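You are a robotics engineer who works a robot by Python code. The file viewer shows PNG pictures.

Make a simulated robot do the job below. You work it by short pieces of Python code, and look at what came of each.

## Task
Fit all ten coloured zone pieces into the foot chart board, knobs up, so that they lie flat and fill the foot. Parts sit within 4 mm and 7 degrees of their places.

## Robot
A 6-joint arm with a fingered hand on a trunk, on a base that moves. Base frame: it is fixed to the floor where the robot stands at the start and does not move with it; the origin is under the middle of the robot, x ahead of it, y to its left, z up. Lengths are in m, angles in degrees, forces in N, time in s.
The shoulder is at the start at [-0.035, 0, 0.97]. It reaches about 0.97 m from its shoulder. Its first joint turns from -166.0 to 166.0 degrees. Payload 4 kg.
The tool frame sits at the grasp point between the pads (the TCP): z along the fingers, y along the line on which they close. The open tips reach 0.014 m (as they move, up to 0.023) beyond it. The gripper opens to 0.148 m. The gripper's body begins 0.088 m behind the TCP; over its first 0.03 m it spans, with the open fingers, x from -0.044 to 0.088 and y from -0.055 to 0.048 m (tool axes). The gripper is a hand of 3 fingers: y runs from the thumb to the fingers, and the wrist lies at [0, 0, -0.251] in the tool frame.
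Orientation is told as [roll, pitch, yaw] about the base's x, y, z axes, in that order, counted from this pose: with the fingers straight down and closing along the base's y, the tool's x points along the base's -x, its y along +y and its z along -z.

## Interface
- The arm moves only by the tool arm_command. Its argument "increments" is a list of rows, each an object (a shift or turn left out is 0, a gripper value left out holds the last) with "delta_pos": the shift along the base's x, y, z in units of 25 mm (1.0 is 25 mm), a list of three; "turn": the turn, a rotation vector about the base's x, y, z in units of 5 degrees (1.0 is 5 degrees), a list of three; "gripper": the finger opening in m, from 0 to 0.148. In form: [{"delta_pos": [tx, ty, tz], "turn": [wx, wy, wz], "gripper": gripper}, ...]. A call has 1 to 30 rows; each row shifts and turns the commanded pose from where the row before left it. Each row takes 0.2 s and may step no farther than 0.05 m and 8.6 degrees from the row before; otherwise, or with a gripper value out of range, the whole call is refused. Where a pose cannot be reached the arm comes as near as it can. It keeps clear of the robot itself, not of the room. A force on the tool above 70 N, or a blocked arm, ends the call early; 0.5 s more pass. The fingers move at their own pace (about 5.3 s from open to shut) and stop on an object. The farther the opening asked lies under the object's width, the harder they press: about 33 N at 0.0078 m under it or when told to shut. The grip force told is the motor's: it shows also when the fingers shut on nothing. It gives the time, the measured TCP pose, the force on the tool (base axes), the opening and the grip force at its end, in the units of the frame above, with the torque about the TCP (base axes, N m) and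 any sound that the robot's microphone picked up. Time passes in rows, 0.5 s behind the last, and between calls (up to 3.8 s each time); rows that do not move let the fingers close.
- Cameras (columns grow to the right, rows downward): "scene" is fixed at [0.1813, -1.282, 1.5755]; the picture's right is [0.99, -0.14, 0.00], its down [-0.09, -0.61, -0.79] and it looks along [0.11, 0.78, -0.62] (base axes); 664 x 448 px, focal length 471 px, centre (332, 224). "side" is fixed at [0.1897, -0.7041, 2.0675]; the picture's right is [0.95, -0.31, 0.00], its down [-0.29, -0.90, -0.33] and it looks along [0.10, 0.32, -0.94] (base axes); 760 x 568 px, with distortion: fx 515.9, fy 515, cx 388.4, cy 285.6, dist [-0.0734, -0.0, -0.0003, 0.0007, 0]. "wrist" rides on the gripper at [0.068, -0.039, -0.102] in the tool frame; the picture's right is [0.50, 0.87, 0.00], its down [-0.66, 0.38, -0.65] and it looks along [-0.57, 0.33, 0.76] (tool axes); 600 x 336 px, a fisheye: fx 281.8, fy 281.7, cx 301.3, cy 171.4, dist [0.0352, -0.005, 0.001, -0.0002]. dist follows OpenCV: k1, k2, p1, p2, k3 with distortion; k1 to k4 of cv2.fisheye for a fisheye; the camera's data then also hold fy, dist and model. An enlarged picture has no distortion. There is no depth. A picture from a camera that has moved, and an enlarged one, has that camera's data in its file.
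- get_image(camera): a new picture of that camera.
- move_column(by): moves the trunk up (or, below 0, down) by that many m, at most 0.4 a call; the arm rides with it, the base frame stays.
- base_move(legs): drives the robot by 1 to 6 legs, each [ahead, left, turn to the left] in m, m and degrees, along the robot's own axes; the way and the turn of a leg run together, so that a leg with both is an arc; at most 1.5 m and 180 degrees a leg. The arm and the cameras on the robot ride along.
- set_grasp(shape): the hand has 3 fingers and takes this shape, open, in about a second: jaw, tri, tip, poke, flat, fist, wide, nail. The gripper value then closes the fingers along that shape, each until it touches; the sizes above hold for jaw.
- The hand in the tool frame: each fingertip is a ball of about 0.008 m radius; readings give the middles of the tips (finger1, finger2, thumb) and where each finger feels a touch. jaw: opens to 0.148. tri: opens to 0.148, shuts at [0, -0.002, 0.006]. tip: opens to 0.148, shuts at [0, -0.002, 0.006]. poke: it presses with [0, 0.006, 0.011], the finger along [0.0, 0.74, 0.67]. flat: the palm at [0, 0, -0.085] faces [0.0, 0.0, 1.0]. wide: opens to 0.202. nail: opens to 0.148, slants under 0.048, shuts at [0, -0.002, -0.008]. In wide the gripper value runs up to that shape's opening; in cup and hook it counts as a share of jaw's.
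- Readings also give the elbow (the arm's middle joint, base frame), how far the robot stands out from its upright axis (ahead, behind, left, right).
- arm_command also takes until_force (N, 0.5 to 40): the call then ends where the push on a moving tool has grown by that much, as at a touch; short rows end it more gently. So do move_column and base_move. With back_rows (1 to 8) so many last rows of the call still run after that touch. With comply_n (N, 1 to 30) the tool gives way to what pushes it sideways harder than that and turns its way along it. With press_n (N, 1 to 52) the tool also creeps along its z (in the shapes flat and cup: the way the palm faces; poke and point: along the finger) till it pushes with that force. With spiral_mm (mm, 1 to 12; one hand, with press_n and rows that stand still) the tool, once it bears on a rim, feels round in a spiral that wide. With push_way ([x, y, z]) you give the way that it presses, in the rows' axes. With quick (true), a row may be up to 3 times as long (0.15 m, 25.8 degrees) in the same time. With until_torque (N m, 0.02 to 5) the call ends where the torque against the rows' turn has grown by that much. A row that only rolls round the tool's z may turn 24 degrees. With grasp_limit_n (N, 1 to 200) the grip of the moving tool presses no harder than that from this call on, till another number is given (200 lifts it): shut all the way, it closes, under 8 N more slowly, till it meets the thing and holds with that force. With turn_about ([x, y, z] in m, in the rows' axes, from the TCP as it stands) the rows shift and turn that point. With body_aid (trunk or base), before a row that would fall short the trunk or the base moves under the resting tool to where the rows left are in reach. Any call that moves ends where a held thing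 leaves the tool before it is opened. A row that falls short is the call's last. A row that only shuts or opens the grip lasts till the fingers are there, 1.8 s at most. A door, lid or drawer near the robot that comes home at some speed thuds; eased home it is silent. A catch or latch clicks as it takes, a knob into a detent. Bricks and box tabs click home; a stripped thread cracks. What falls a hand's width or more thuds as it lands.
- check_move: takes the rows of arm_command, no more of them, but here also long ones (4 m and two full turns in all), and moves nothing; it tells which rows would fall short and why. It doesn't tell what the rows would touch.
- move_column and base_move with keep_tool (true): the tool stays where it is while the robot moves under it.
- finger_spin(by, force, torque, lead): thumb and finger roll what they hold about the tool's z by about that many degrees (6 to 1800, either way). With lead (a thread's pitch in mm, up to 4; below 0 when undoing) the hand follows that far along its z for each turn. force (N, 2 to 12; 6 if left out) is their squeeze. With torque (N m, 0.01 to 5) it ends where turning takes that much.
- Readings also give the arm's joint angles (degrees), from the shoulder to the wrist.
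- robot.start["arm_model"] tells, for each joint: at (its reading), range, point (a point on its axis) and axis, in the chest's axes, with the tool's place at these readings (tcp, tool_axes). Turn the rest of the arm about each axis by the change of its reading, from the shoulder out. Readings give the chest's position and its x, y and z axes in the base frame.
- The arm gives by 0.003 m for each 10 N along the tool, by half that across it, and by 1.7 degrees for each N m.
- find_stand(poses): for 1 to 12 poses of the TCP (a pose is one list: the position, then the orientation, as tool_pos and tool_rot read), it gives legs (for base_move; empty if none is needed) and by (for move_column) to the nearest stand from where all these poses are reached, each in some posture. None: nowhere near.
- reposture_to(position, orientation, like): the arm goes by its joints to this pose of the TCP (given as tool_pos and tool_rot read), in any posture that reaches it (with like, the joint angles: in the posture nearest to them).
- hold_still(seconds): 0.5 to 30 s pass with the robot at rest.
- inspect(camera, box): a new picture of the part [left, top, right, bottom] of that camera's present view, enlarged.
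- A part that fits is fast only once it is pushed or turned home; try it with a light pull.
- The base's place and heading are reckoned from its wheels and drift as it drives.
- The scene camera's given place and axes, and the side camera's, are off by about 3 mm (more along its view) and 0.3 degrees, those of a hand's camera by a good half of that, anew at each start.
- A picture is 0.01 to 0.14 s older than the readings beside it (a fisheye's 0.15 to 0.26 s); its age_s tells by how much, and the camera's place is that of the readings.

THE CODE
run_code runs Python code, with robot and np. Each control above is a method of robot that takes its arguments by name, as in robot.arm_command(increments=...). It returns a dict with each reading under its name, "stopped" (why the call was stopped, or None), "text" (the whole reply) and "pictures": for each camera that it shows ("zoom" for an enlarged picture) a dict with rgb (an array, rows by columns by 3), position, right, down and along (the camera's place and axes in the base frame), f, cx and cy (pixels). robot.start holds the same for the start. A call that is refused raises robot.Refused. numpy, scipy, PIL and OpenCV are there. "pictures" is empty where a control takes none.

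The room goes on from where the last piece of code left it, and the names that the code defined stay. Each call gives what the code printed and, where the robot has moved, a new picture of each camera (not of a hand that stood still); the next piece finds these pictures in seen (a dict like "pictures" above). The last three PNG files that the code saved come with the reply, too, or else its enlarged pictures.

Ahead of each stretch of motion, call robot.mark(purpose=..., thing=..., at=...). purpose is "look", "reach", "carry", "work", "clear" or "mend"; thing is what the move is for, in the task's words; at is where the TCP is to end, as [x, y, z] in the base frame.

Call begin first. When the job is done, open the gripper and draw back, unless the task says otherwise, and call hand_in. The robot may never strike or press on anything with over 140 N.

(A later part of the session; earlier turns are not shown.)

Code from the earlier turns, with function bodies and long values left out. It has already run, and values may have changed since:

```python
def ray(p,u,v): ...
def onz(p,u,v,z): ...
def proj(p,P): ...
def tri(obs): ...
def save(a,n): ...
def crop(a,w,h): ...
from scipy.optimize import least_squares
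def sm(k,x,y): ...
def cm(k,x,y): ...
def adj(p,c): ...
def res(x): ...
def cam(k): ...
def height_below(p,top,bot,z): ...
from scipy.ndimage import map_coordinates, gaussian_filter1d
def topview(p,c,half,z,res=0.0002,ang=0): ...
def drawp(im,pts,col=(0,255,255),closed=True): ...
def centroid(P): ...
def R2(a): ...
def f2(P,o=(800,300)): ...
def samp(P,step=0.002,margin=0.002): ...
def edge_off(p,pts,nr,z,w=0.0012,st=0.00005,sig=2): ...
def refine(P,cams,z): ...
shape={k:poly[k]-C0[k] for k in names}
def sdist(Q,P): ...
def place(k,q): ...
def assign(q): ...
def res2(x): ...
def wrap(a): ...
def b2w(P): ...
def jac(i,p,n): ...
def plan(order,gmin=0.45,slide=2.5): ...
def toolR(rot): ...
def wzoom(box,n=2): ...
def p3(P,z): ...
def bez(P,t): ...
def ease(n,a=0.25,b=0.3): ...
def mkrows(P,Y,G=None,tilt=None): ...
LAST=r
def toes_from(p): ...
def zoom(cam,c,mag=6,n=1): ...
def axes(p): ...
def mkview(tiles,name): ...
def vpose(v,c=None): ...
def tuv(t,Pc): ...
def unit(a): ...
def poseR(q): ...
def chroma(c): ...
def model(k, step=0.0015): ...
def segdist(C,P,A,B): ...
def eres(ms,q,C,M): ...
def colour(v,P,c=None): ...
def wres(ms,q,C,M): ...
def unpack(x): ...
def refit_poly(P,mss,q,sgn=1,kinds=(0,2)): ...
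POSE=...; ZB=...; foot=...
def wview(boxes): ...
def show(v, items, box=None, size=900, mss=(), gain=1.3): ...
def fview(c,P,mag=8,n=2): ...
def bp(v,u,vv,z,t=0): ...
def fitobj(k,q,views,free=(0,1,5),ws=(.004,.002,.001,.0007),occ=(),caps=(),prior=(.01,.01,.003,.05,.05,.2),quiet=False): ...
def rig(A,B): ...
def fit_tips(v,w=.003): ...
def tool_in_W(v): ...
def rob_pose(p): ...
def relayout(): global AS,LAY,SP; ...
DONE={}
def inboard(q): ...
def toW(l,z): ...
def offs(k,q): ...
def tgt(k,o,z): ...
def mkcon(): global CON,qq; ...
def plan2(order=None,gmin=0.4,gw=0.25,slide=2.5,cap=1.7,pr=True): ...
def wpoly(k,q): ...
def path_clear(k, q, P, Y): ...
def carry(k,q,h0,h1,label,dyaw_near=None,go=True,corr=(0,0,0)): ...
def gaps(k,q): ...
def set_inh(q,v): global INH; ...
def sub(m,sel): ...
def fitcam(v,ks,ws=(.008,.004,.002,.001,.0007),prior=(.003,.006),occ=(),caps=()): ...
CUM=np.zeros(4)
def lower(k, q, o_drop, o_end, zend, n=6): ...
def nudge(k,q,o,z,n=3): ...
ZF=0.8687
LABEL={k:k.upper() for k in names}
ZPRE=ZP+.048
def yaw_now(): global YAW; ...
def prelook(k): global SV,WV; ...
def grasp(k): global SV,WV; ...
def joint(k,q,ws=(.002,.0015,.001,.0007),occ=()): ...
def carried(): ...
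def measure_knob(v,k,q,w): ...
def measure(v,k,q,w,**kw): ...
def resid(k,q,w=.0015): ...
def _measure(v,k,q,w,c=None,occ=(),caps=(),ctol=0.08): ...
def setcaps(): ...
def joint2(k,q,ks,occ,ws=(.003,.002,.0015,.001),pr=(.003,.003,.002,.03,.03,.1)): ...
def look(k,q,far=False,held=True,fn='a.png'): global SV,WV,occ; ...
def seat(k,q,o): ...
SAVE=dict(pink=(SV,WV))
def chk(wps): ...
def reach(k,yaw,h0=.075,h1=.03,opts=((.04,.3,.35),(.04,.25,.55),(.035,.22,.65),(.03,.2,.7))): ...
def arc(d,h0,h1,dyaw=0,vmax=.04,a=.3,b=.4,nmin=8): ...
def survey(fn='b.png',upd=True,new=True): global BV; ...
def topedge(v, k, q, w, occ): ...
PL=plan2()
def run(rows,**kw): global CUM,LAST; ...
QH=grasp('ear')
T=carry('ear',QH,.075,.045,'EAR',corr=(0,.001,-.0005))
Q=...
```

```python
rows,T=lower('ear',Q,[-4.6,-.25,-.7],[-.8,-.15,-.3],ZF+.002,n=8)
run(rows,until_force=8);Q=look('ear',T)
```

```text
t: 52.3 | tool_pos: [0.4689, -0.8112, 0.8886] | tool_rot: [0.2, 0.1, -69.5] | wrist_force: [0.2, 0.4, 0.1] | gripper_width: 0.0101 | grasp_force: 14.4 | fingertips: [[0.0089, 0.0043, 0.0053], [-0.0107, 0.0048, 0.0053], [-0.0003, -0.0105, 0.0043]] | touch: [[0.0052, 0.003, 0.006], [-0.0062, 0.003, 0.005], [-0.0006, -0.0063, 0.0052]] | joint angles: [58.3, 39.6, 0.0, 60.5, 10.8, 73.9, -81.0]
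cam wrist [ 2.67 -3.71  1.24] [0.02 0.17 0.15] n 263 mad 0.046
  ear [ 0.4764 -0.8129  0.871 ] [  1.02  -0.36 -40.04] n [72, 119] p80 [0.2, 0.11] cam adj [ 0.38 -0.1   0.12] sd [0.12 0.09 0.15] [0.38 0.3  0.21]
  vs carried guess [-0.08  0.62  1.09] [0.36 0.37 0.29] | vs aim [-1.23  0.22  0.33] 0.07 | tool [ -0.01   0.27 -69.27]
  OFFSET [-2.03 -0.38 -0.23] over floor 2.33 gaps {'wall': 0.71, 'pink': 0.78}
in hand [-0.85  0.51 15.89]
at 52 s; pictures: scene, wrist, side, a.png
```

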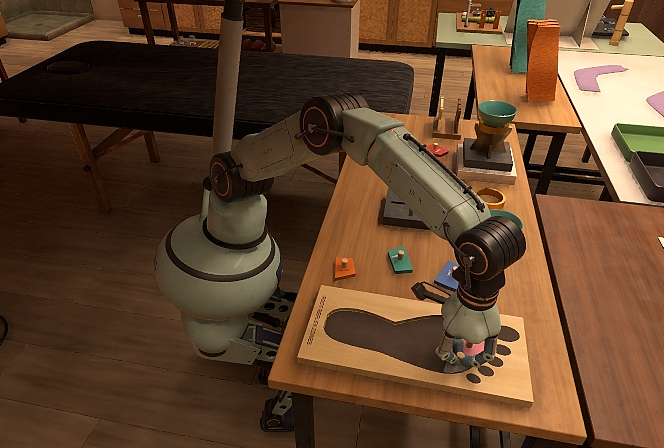

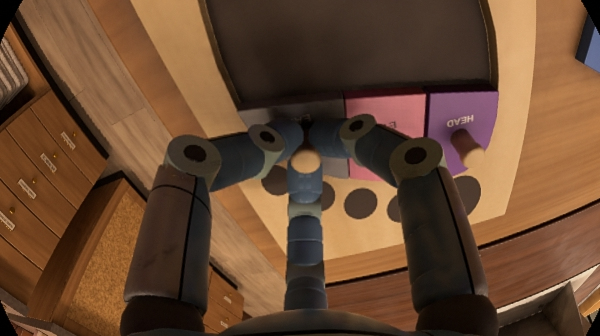

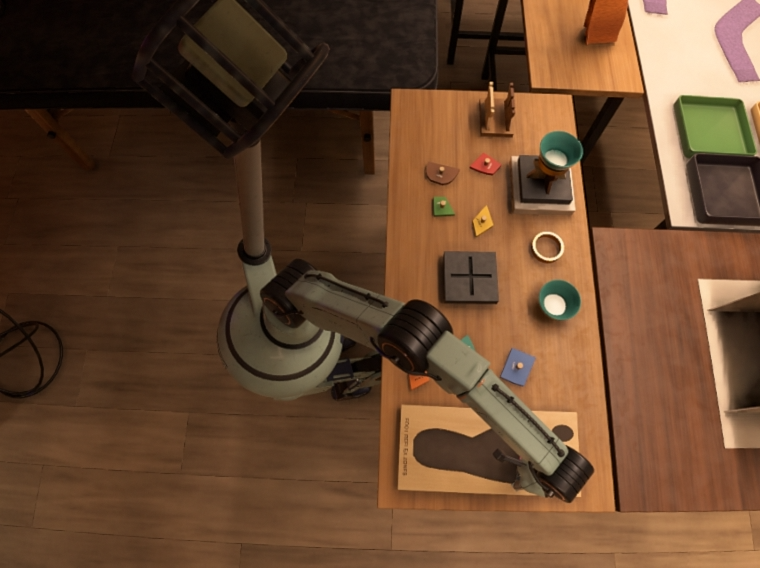

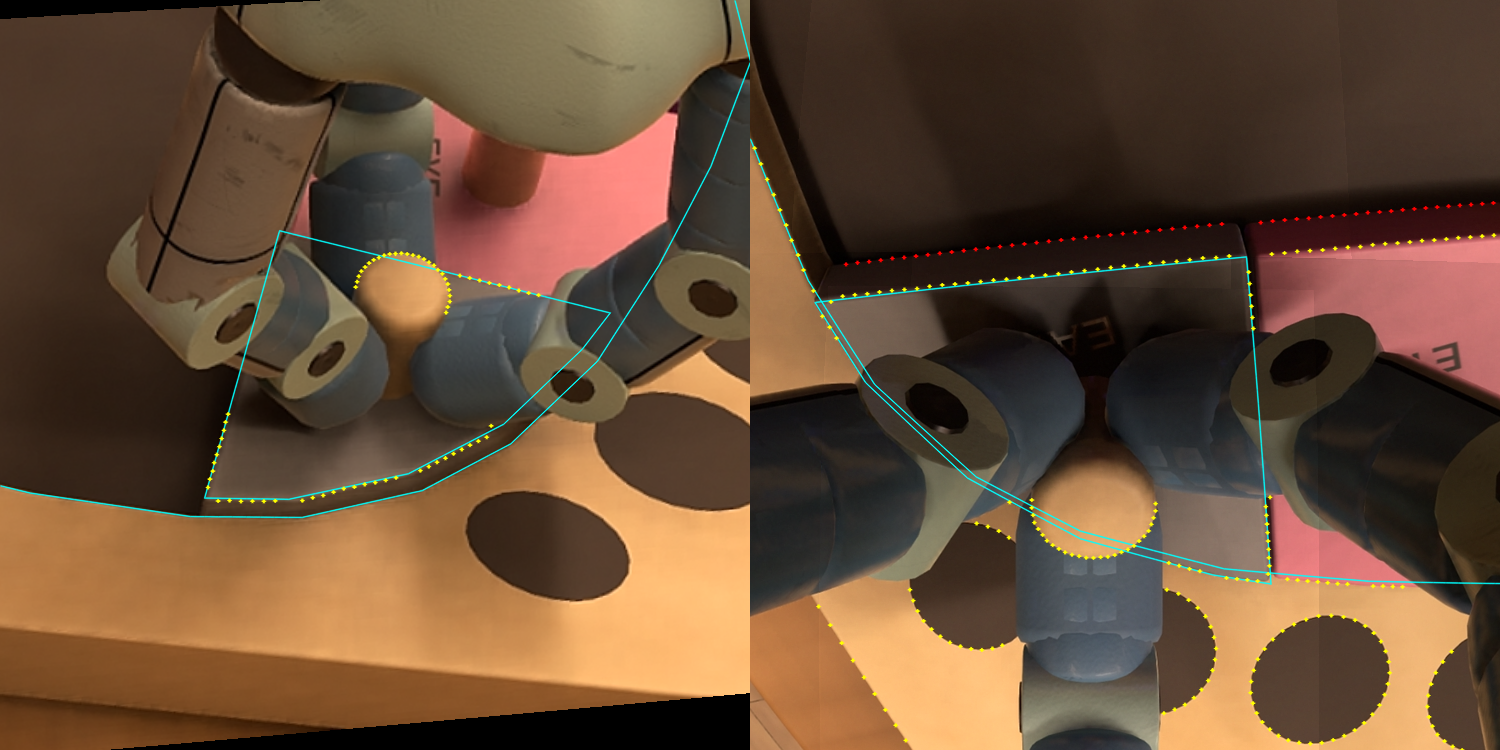

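```python
rows,T=nudge('ear',Q,[.35,.4,0],ZF+.0001,n=4);r=run(rows);Q=look('ear',T)
def release(k,q,w=.024):
    robot.mark(purpose='clear',thing=LABEL[k]+' zone piece',at=[float(a) for a in np.array(LAST['tool_pos'])+[0,0,.03]])
    run([dict(gripper=w)]);T=q.copy();T[2]=ZF;T[3:5]=0;q2=look(k,T,held=False,fn='c.png')
    ok=abs(q2[2]-ZF)<.0008 and np.abs(np.degrees(q2[3:5])).max()<1.3 and 'touch' not in LAST
    DONE[k]=1;POSE[k]=q2.copy();POSE[k][2:5]=ZF,0,0
    return q2,ok
if Q[2]-ZF<.0012 and np.abs(offs('ear',Q)[:2]-[.2,.3]).max()<.7: Q,ok=release('ear',Q);print(ok)
```

```text
t: 53.1 | tool_pos: [0.472, -0.811, 0.8857] | tool_rot: [0.2, 0.1, -69.5] | wrist_force: [-2.1, 1.5, 0.3] | gripper_width: 0.0101 | grasp_force: 14.9 | fingertips: [[0.0089, 0.0043, 0.0053], [-0.0107, 0.0048, 0.0053], [-0.0003, -0.0105, 0.0043]] | touch: [[0.005, 0.003, 0.0053], [-0.0061, 0.003, 0.0051], [0.0004, -0.0055, 0.006]] | joint angles: [58.1, 39.9, 0.0, 60.1, 10.7, 73.9, -80.8]
cam wrist [ 4.06 -2.8  -0.4 ] [0.15 0.04 0.1 ] n 271 mad 0.042
  ear [ 0.4785 -0.8133  0.8695] [  1.13  -0.4  -39.65] n [70, 117] p80 [0.2, 0.12] cam adj [ 0.25 -0.19  0.03] sd [0.12 0.1  0.16] [0.39 0.3  0.23]
  vs carried guess [ 0.07 -0.02 -0.14] [0.2  0.06 0.42] | vs aim [-0.35 -0.22  0.72] 0.16 | tool [  0.02   0.23 -69.28]
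  OFFSET [0.1  0.07 0.16] over floor 0.82 gaps {'wall': 0.13, 'pink': -0.25}
in hand [-0.8   0.43 15.96]
t: 54.4 | tool_pos: [0.4704, -0.8107, 0.8858] | tool_rot: [0.2, 0.1, -69.5] | wrist_force: [0.2, -0.4, 0.3] | mean force: [-0.31, 0.19, 1.79] | gripper_width: 0.0249 | grasp_force: 14.2 | fingertips: [[0.0124, 0.0068, 0.0032], [-0.0124, 0.0075, 0.0029], [-0.0001, -0.017, 0.0044]] | joint angles: [58.1, 39.9, 0.0, 60.2, 10.8, 73.8, -80.8]
cam wrist [ 2.85 -2.58  1.2 ] [-0.02  0.12  0.13] n 302 mad 0.049
  ear [ 0.4787 -0.8131  0.869 ] [  0.4    0.25 -39.5 ] n [64, 108] p80 [0.2, 0.14] cam adj [ 0.11 -0.21 -0.02] sd [0.15 0.1  0.18] [0.4  0.33 0.27]
  vs carried guess [0.17 0.19 0.26] [0.4  0.25 0.14] | vs aim [0.17 0.19 0.26] 0.14 | tool [  0.07   0.17 -69.27]
  OFFSET [0.2  0.31 0.3 ] over floor 0.26 gaps {'wall': 0.22, 'pink': -0.55}
True
at 54 s; pictures: scene, wrist, side, a.png, c.png
```

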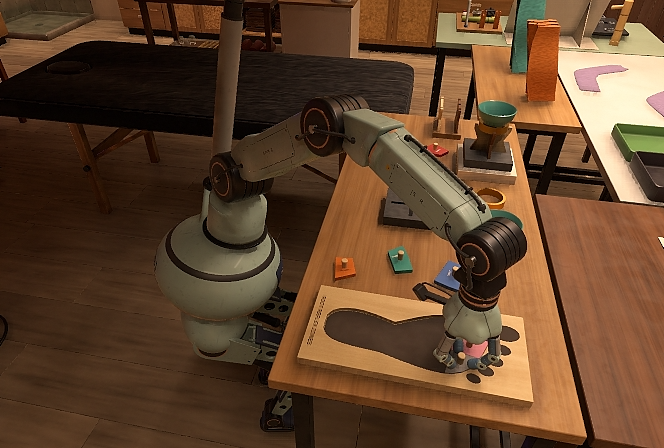

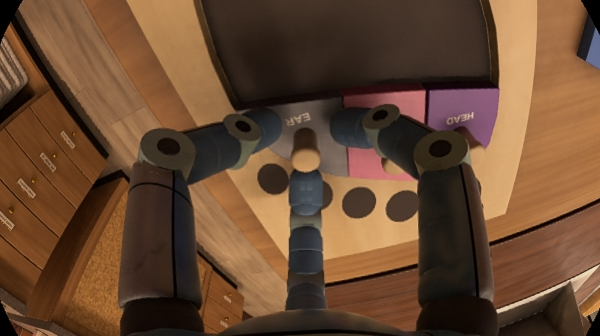

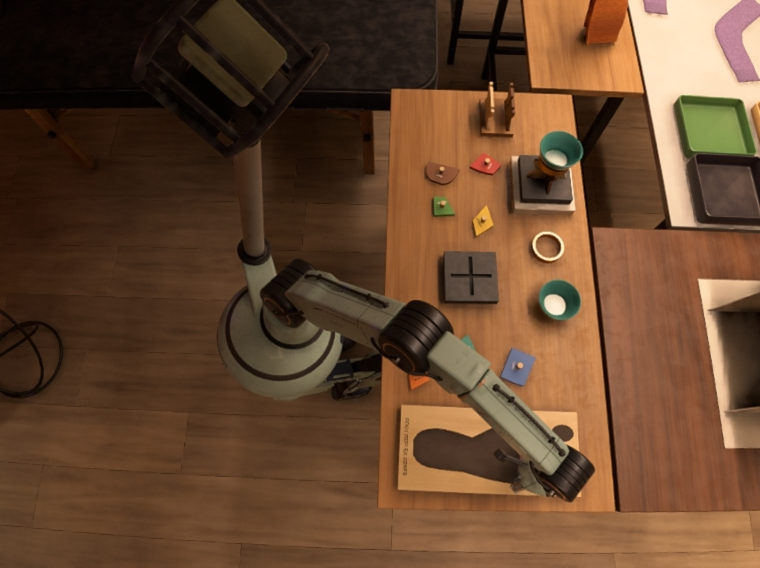

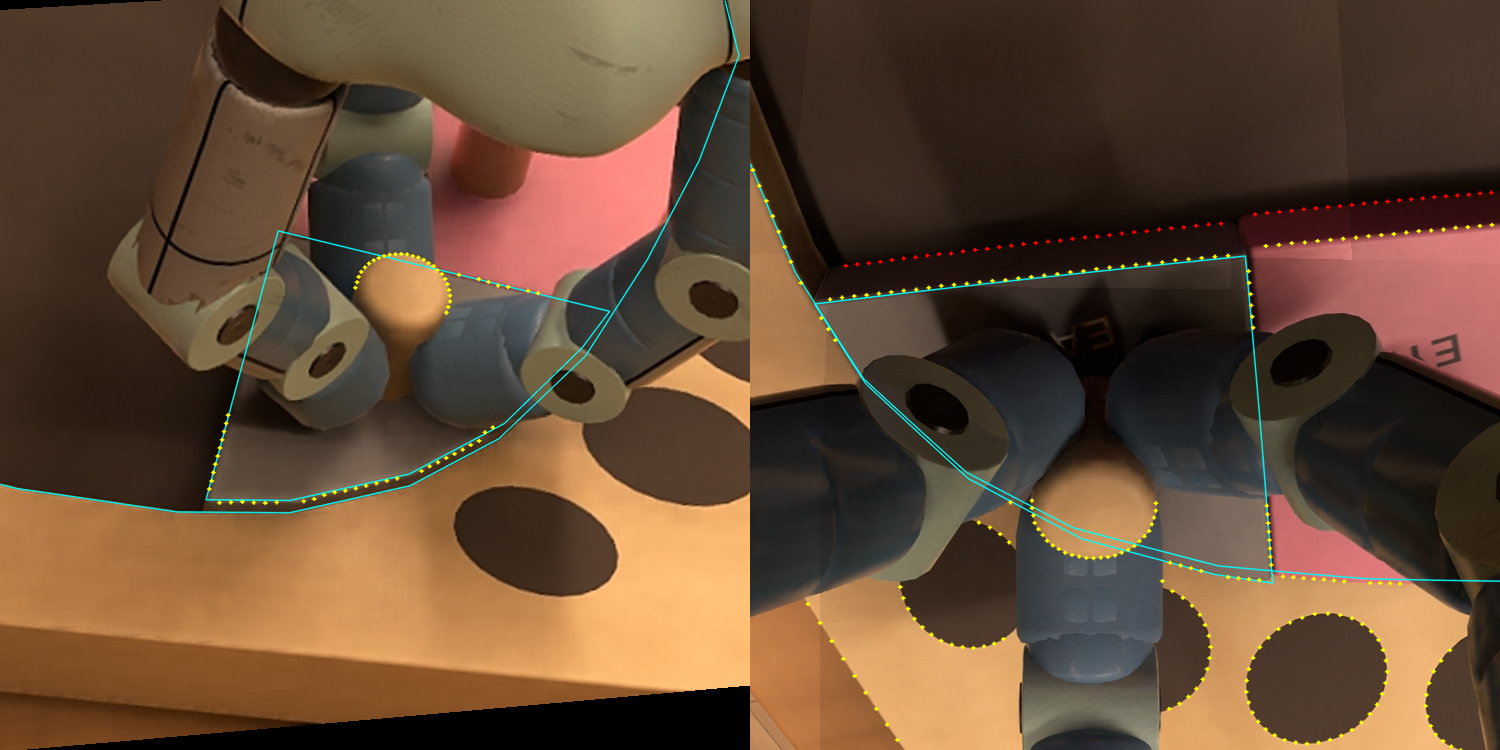

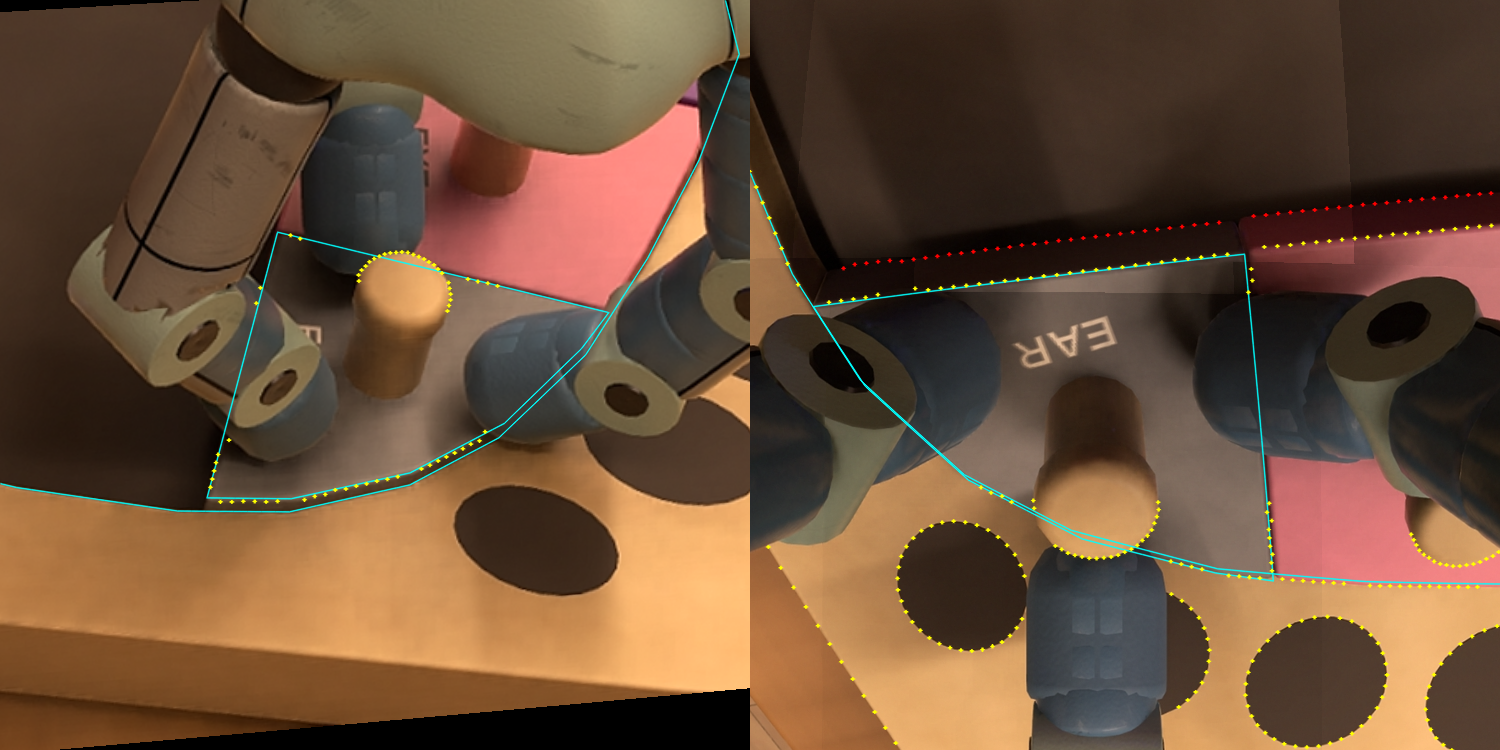

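```python
va=mkview([zoom('side',(525,175),mag=6)],'side');vb=mkview([zoom('scene',(470,145),mag=5)],'scene')
save(np.hstack([va['tiles'][0]['rgb'][60:508],vb['tiles'][0]['rgb']])*1.3,'a.png')
```

```text
at 54 s; pictures: a.png
```

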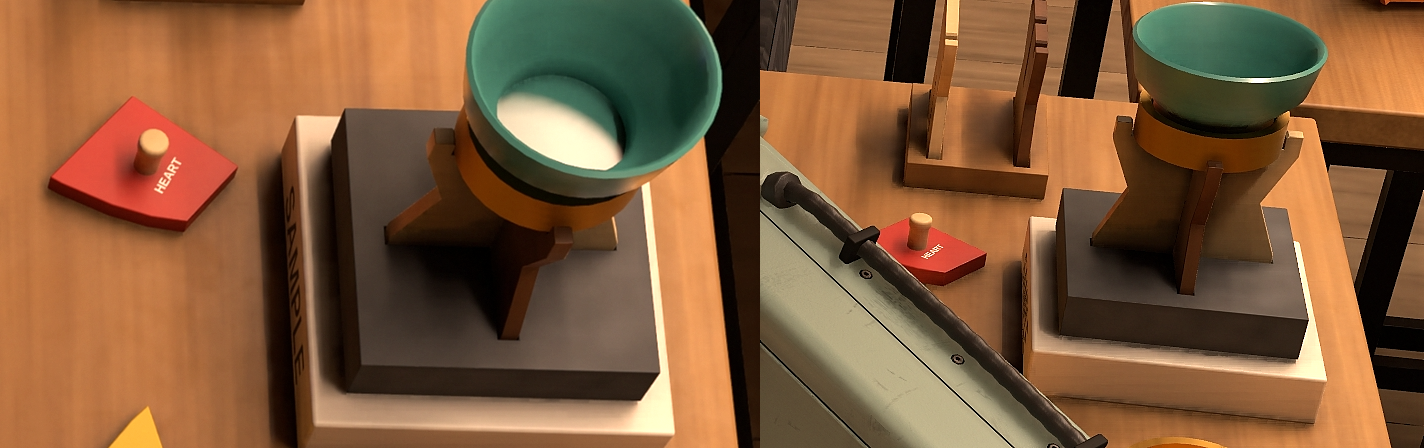

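```python
def tri2(a,b):
    A=np.zeros((3,3));B=np.zeros(3)
    for v,(u_,v_) in((va,(a[0],a[1]+60)),(vb,(b[0]-760,b[1]))):
        C,_=vpose(v);d=unit(bp(v,u_,v_,0)-C);M=np.eye(3)-np.outer(d,d);A+=M;B+=M@C
    return np.linalg.solve(A,B)
OB=[tri2((296,116),(1030,217)),tri2((344,109),(1063,188)),tri2((358,366),(1066,296)),tri2((432,130),(1117,117)),tri2((467,75),(1133,32))]
ds=[]
for p in OB:
    d=p[:2]-POSE['heart'][:2];ds.append(np.linalg.norm(d));print(p,round(ds[-1],3),round(np.degrees(np.arctan2(d[1],d[0]))))
if ds[1]>.085 and ds[0]>.06:
    BOW=[np.zeros(3),np.array([-.10,.05,0])]
    ok=reach('heart',-48,h0=.07,h1=.025)
    BOW=[np.zeros(3),np.zeros(3)]
    if ok: prelook('heart');survey()
```

```text
[ 0.7511 -0.0541  0.8756] 0.068 -6
[ 0.7595 -0.0732  0.9048] 0.081 -19
[ 0.715  -0.1957  0.9045] 0.152 -78
[ 0.753  -0.1361  0.9822] 0.113 -52
[ 0.7476 -0.1458  1.0376] 0.118 -57
at 54 s; pictures: none, as the robot has not moved
```

```python
BOW=[np.zeros(3),np.array([-.12,.06,0])]
tp,y=yaw_now();P,Y=arc(np.r_[POSE['heart'][:2],ZPRE]-tp,.07,.025,-82-y,a=.3,b=.35)
Pd=np.array([np.interp(np.linspace(0,len(P)-1,200),range(len(P)),P[:,i]) for i in range(3)]).T+tp
dm=[np.linalg.norm(Pd[:,:2]-p[:2],axis=1).min() for p in OB];print(np.round(dm,3))
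ok=min(dm[2:])>.09 and reach('heart',-82,h0=.07,h1=.025)
BOW=[np.zeros(3),np.zeros(3)]
if ok: prelook('heart');survey();PL=plan2()
```

```text
[0.068 0.081 0.1   0.109 0.109]
heart [ 0.6834 -0.0471  0.857 ] [ 0.    0.   -0.09] n [65, 75] mad [0.11, 0.08] sd [0.1  0.11 0.  ] [0.   0.   0.34]
  shift since start [ 0.05 -0.18]
reach [0.2048 0.7657 0.0197] -12.7 30 first rows [[0.0, 0.0, 2.0], [0.0, 0.0, 7.0], [0.0, 1.0, 16.0], [2.0, 7.0, 27.0], [4.0, 23.0, 38.0], [8.0, 47.0, 45.0]]
t: 60.8 | tool_pos: [0.6782, -0.0443, 0.9058] | tool_rot: [0.2, -0.1, -81.8] | wrist_force: [-0.6, -0.1, 0.5] | gripper_width: 0.0273 | grasp_force: 0.1 | fingertips: [[0.0191, 0.0111, 0.0059], [-0.0186, 0.0107, 0.0055], [-0.0001, -0.0225, 0.0061]] | joint angles: [-24.8, 32.2, 0.0, 63.1, -5.3, 73.7, 17.9]
heart [ 0.6831 -0.0475  0.857 ] [0.   0.   0.01] n [65] mad [0.05] sd [0.19 0.15 0.  ] [0.   0.   0.42]
  shift [-0.2  -0.53]
cam wrist [2.63 1.44 2.41] [0.  0.1 0.1] n 552 mad 0.089
  tool-knob [ 0.14  5.09 49.1 ] -81.68
board shift [0.01 0.04] -0.009 [688, 723]
  head offset [-0.04  0.58 -0.33] was [-0.05  0.58 -0.31] n [83, 101] res 0.1 0.2 z -0.03 tilt [ 0.  -0.4]
  pink offset [-0.44 -0.01  0.09] was [-0.49 -0.8  -0.78] n [90, 109] res 0.04 0.1 z 0.03 tilt [0.1 0.1]
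  ear offset [-1.08 -0.54 -0.67] was [0.2  0.31 0.3 ] n [85, 94] res 0.04 0.13 z -0.19 tilt [0.9 0.2]
heart final [ 0.37  0.36 -0.  ] drop [-1.35 -1.73 -0.  ] clear 1.7
lung final [-0.41  0.66 -0.  ] drop [-1.07  0.66 -0.  ] clear 1.05
heel final [ 0.58 -0.41 -0.  ] drop [ 3.08 -0.03 -0.  ] clear 0.97
bowel final [-0.21 -0.18 -0.  ] drop [ 0.94  1.07 -0.  ] clear 1.7
bladder final [-0.09 -0.   -0.  ] drop [ 0.4  -0.51 -0.  ] clear 0.97
kidney final [ 0.19 -0.38 -0.  ] drop [-0.25  0.46 -0.  ] clear 0.97
stomach final [-0.45 -0.69 -0.  ] drop [-0.45 -0.69 -0.  ] clear 0.98
at 61 s; pictures: scene, wrist, side, a.png, b.png
```

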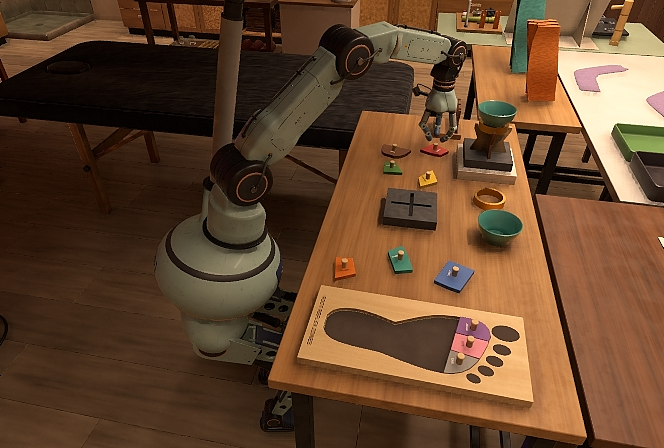

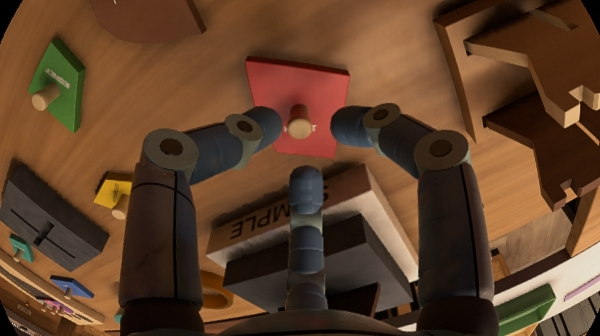

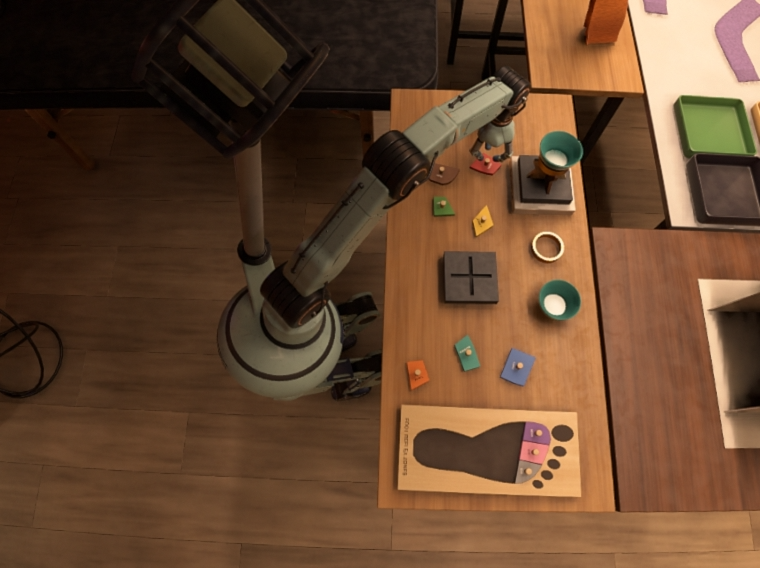

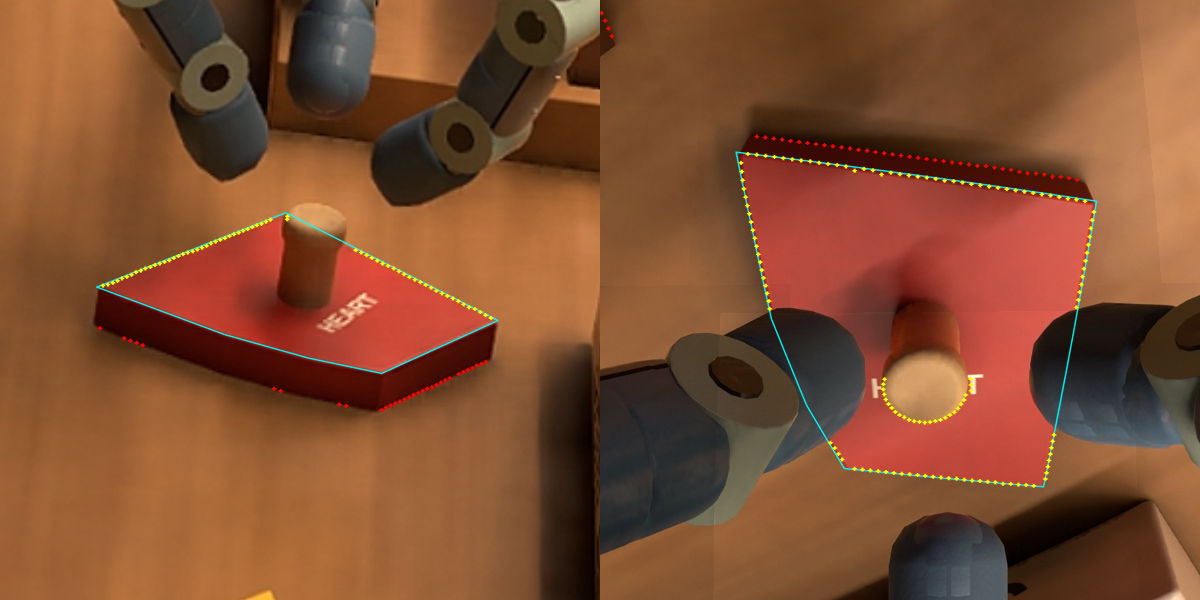

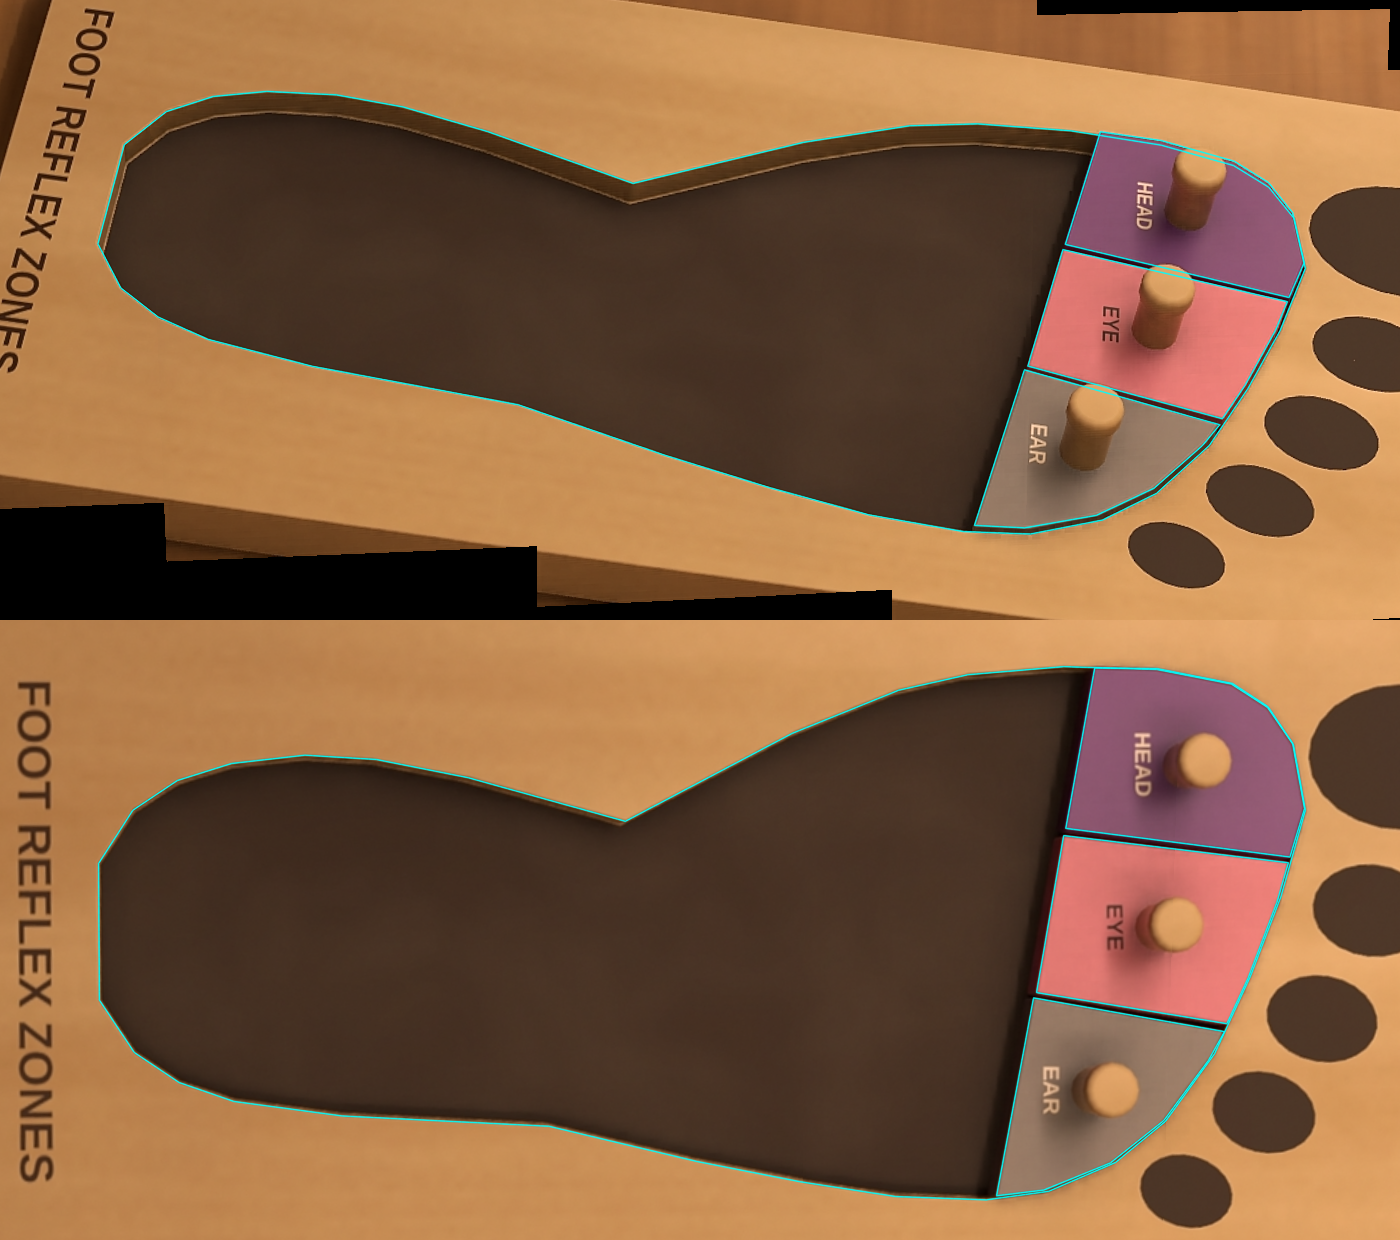

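```python
QH=grasp('heart')
```

```text
t: 63.6 | tool_pos: [0.6754, -0.0509, 0.8754] | tool_rot: [0.2, -0.1, -81.8] | wrist_force: [0.4, 0.2, -0.9] | gripper_width: 0.0091 | grasp_force: 10.1 | fingertips: [[0.0113, 0.0069, 0.0061], [-0.0094, 0.0052, 0.005], [-0.0002, -0.0098, 0.0057]] | touch: [[0.0059, 0.0035, 0.0052], [-0.0038, 0.0026, 0.0065], [0.0004, -0.0057, 0.006]] | joint angles: [-24.0, 32.9, 0.0, 67.0, -5.3, 69.0, 17.5]
  joint n [109, 143] mad 0.052 cam adj [ 0.75 -0.11 -2.68]
  grasp moved it [ 0.85  1.31 -0.95] [-0.06  0.   -0.22]
in hand [ 1.42  0.77 16.27]
at 64 s; pictures: scene, wrist, side, b.png
```

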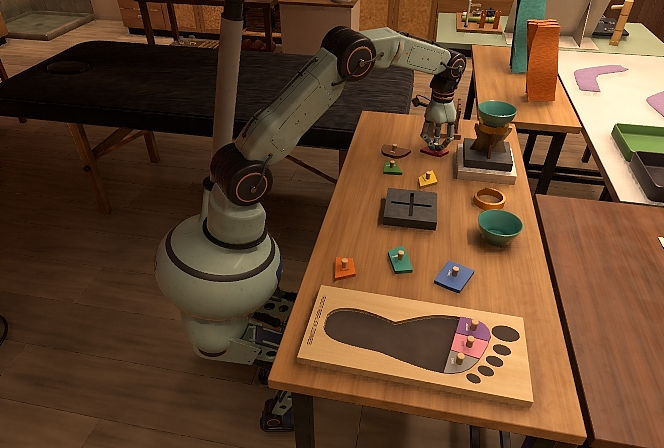

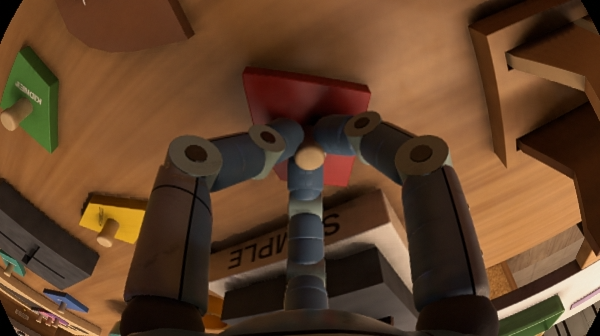

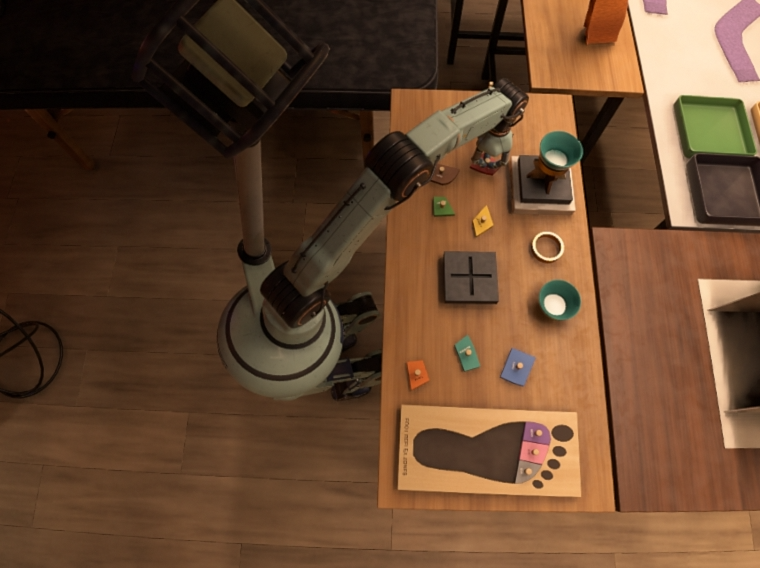

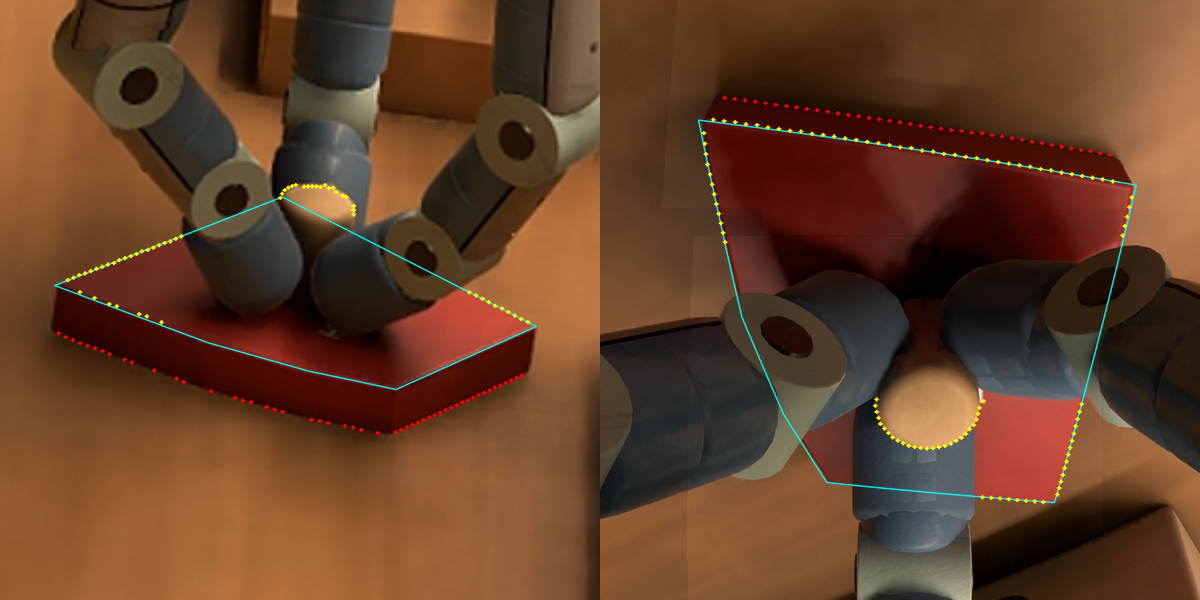

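```python
PL['heart']['drop']=np.array([-1.8,-2.,0])
BOW=[np.array([-.10,.05,0]),np.zeros(3)]
T=carry('heart',QH,.08,.045,'HEART',corr=(0,.0035,0))
BOW=[np.zeros(3),np.zeros(3)]
if T is not None: Q=look('heart',T,far=True)
```

```text
carry [-0.2137 -0.6799  0.0265] -150.6 30 {'stomach': 51, 'stomach knob': 35, 'block': 32, 'lung': 50, 'bladder': 56, 'board': 6, 'pink': 4, 'head': 4}
t: 69.9 | tool_pos: [0.4648, -0.731, 0.9003] | tool_rot: [0.1, 0.1, 127.3] | wrist_force: [-0.3, 0.2, -0.1] | gripper_width: 0.0094 | grasp_force: 9.9 | fingertips: [[0.0114, 0.0059, 0.005], [-0.0094, 0.0052, 0.005], [-0.0002, -0.0098, 0.0057]] | touch: [[0.007, 0.0039, 0.0045], [-0.0044, 0.0034, 0.0051], [-0.0001, -0.0046, 0.0054]] | joint angles: [54.5, 26.5, 0.0, 80.6, 10.6, 66.1, 84.7]
cam wrist [10.41 -0.28  1.95] [-0.26  0.06  0.04] n 798 mad 0.064
  heart [ 0.4692 -0.734   0.8838] [  -0.06    0.33 -150.68] n [83, 155] p80 [0.33, 0.34] cam adj [-0.01 -0.02 -0.28] sd [0.11 0.1  0.16] [0.41 0.35 0.18]
  vs carried guess [-0.33  0.03 -0.89] [0.11 0.52 0.54] | vs aim [-1.24 -4.91  1.25] 0.29 | tool [  0.09   0.18 127.44]
  OFFSET [-1.23 -7.04  0.29] over floor 15.1 gaps {'wall': 6.86, 'head': 0.63, 'pink': 0.25}
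in hand [ 1.25  0.95 16.93]
at 70 s; pictures: scene, wrist, side, a.png
```

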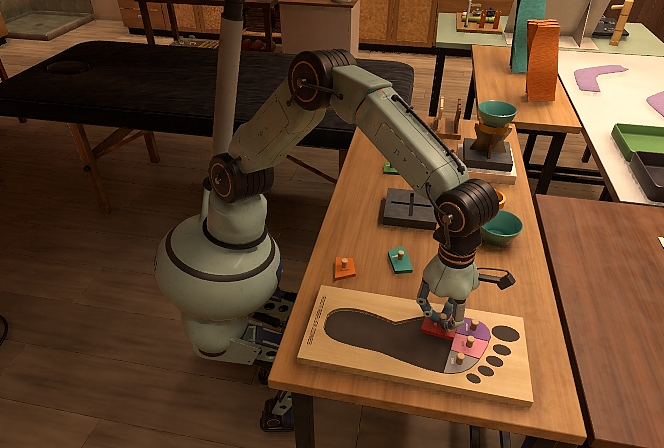

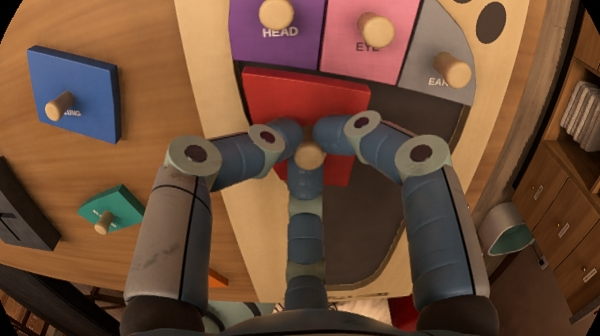

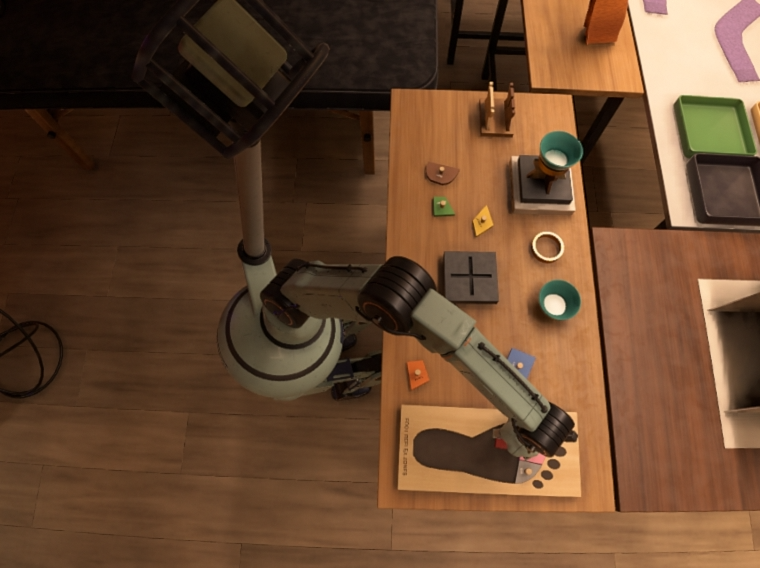

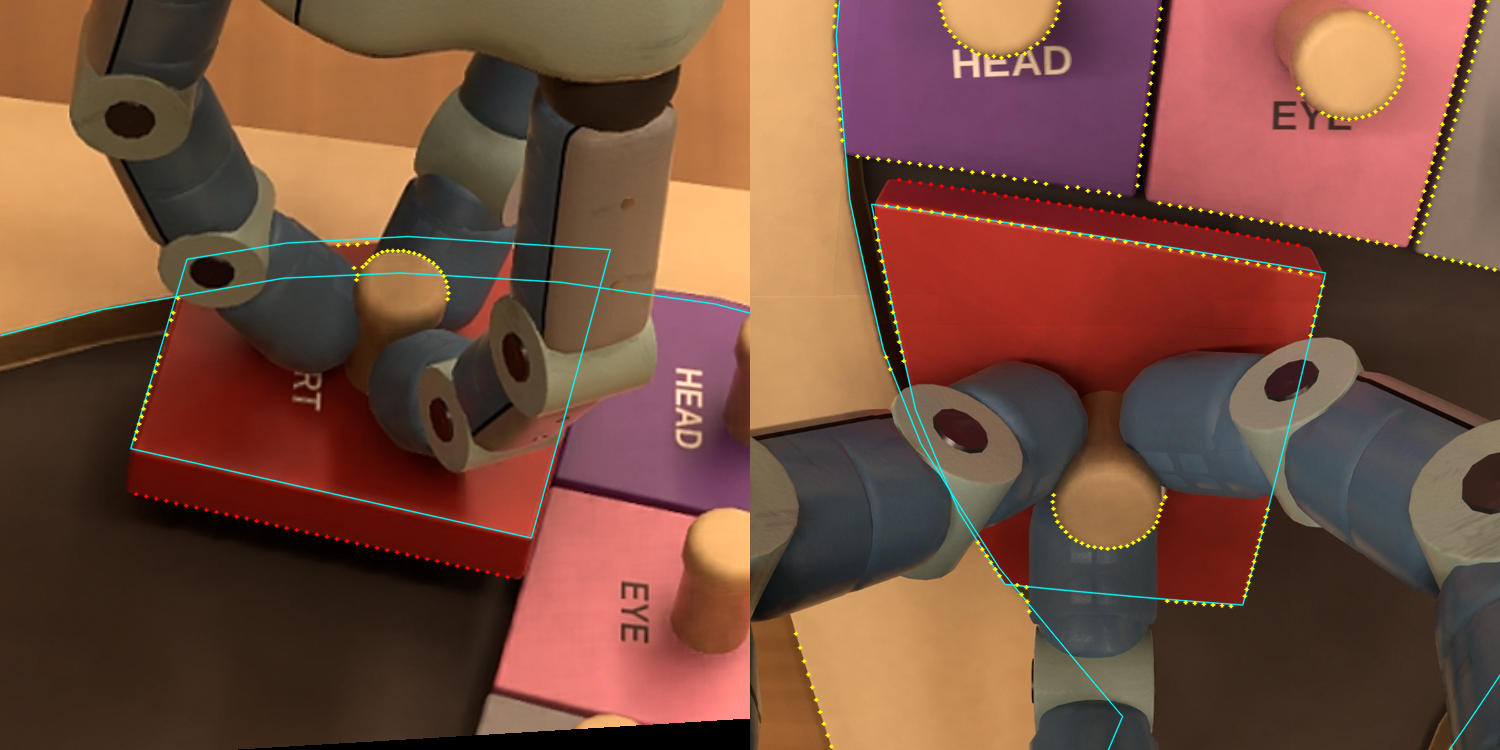

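```python
rows,T=lower('heart',Q,[-2,-3,0],[-.3,-.2,0],ZF+.002,n=8)
run(rows,until_force=8);Q=look('heart',T)
```

```text
t: 71.9 | tool_pos: [0.466, -0.7239, 0.8879] | tool_rot: [0.1, 0.1, 127.3] | wrist_force: [-0.5, -0.8, -0.4] | gripper_width: 0.0094 | grasp_force: 10.6 | fingertips: [[0.0114, 0.0059, 0.005], [-0.0094, 0.0052, 0.005], [-0.0002, -0.0098, 0.0057]] | touch: [[0.0072, 0.0037, 0.0056], [-0.0033, 0.0032, 0.0052], [0.0001, -0.0051, 0.0052]] | joint angles: [53.6, 26.6, 0.0, 82.4, 10.6, 64.1, 85.3]
cam wrist [8.61 0.98 1.05] [ 0.06 -0.04  0.13] n 781 mad 0.064
  heart [ 0.4727 -0.7273  0.8709] [  -0.46    0.29 -150.87] n [87, 118] p80 [0.15, 0.6] cam adj [ 0.    0.12 -0.15] sd [0.08 0.1  0.14] [0.33 0.27 0.21]
  vs carried guess [ 0.65 -0.09  0.89] [-0.55  0.03 -0.28] | vs aim [0.29 0.62 0.24] 0.09 | tool [ -0.02   0.1  127.53]
  OFFSET [-0.25  0.49  0.09] over floor 2.24 gaps {'wall': -0.41, 'head': 1.06, 'pink': 0.79}
in hand [ 1.8   0.47 15.92]
at 72 s; pictures: scene, wrist, side, a.png
```

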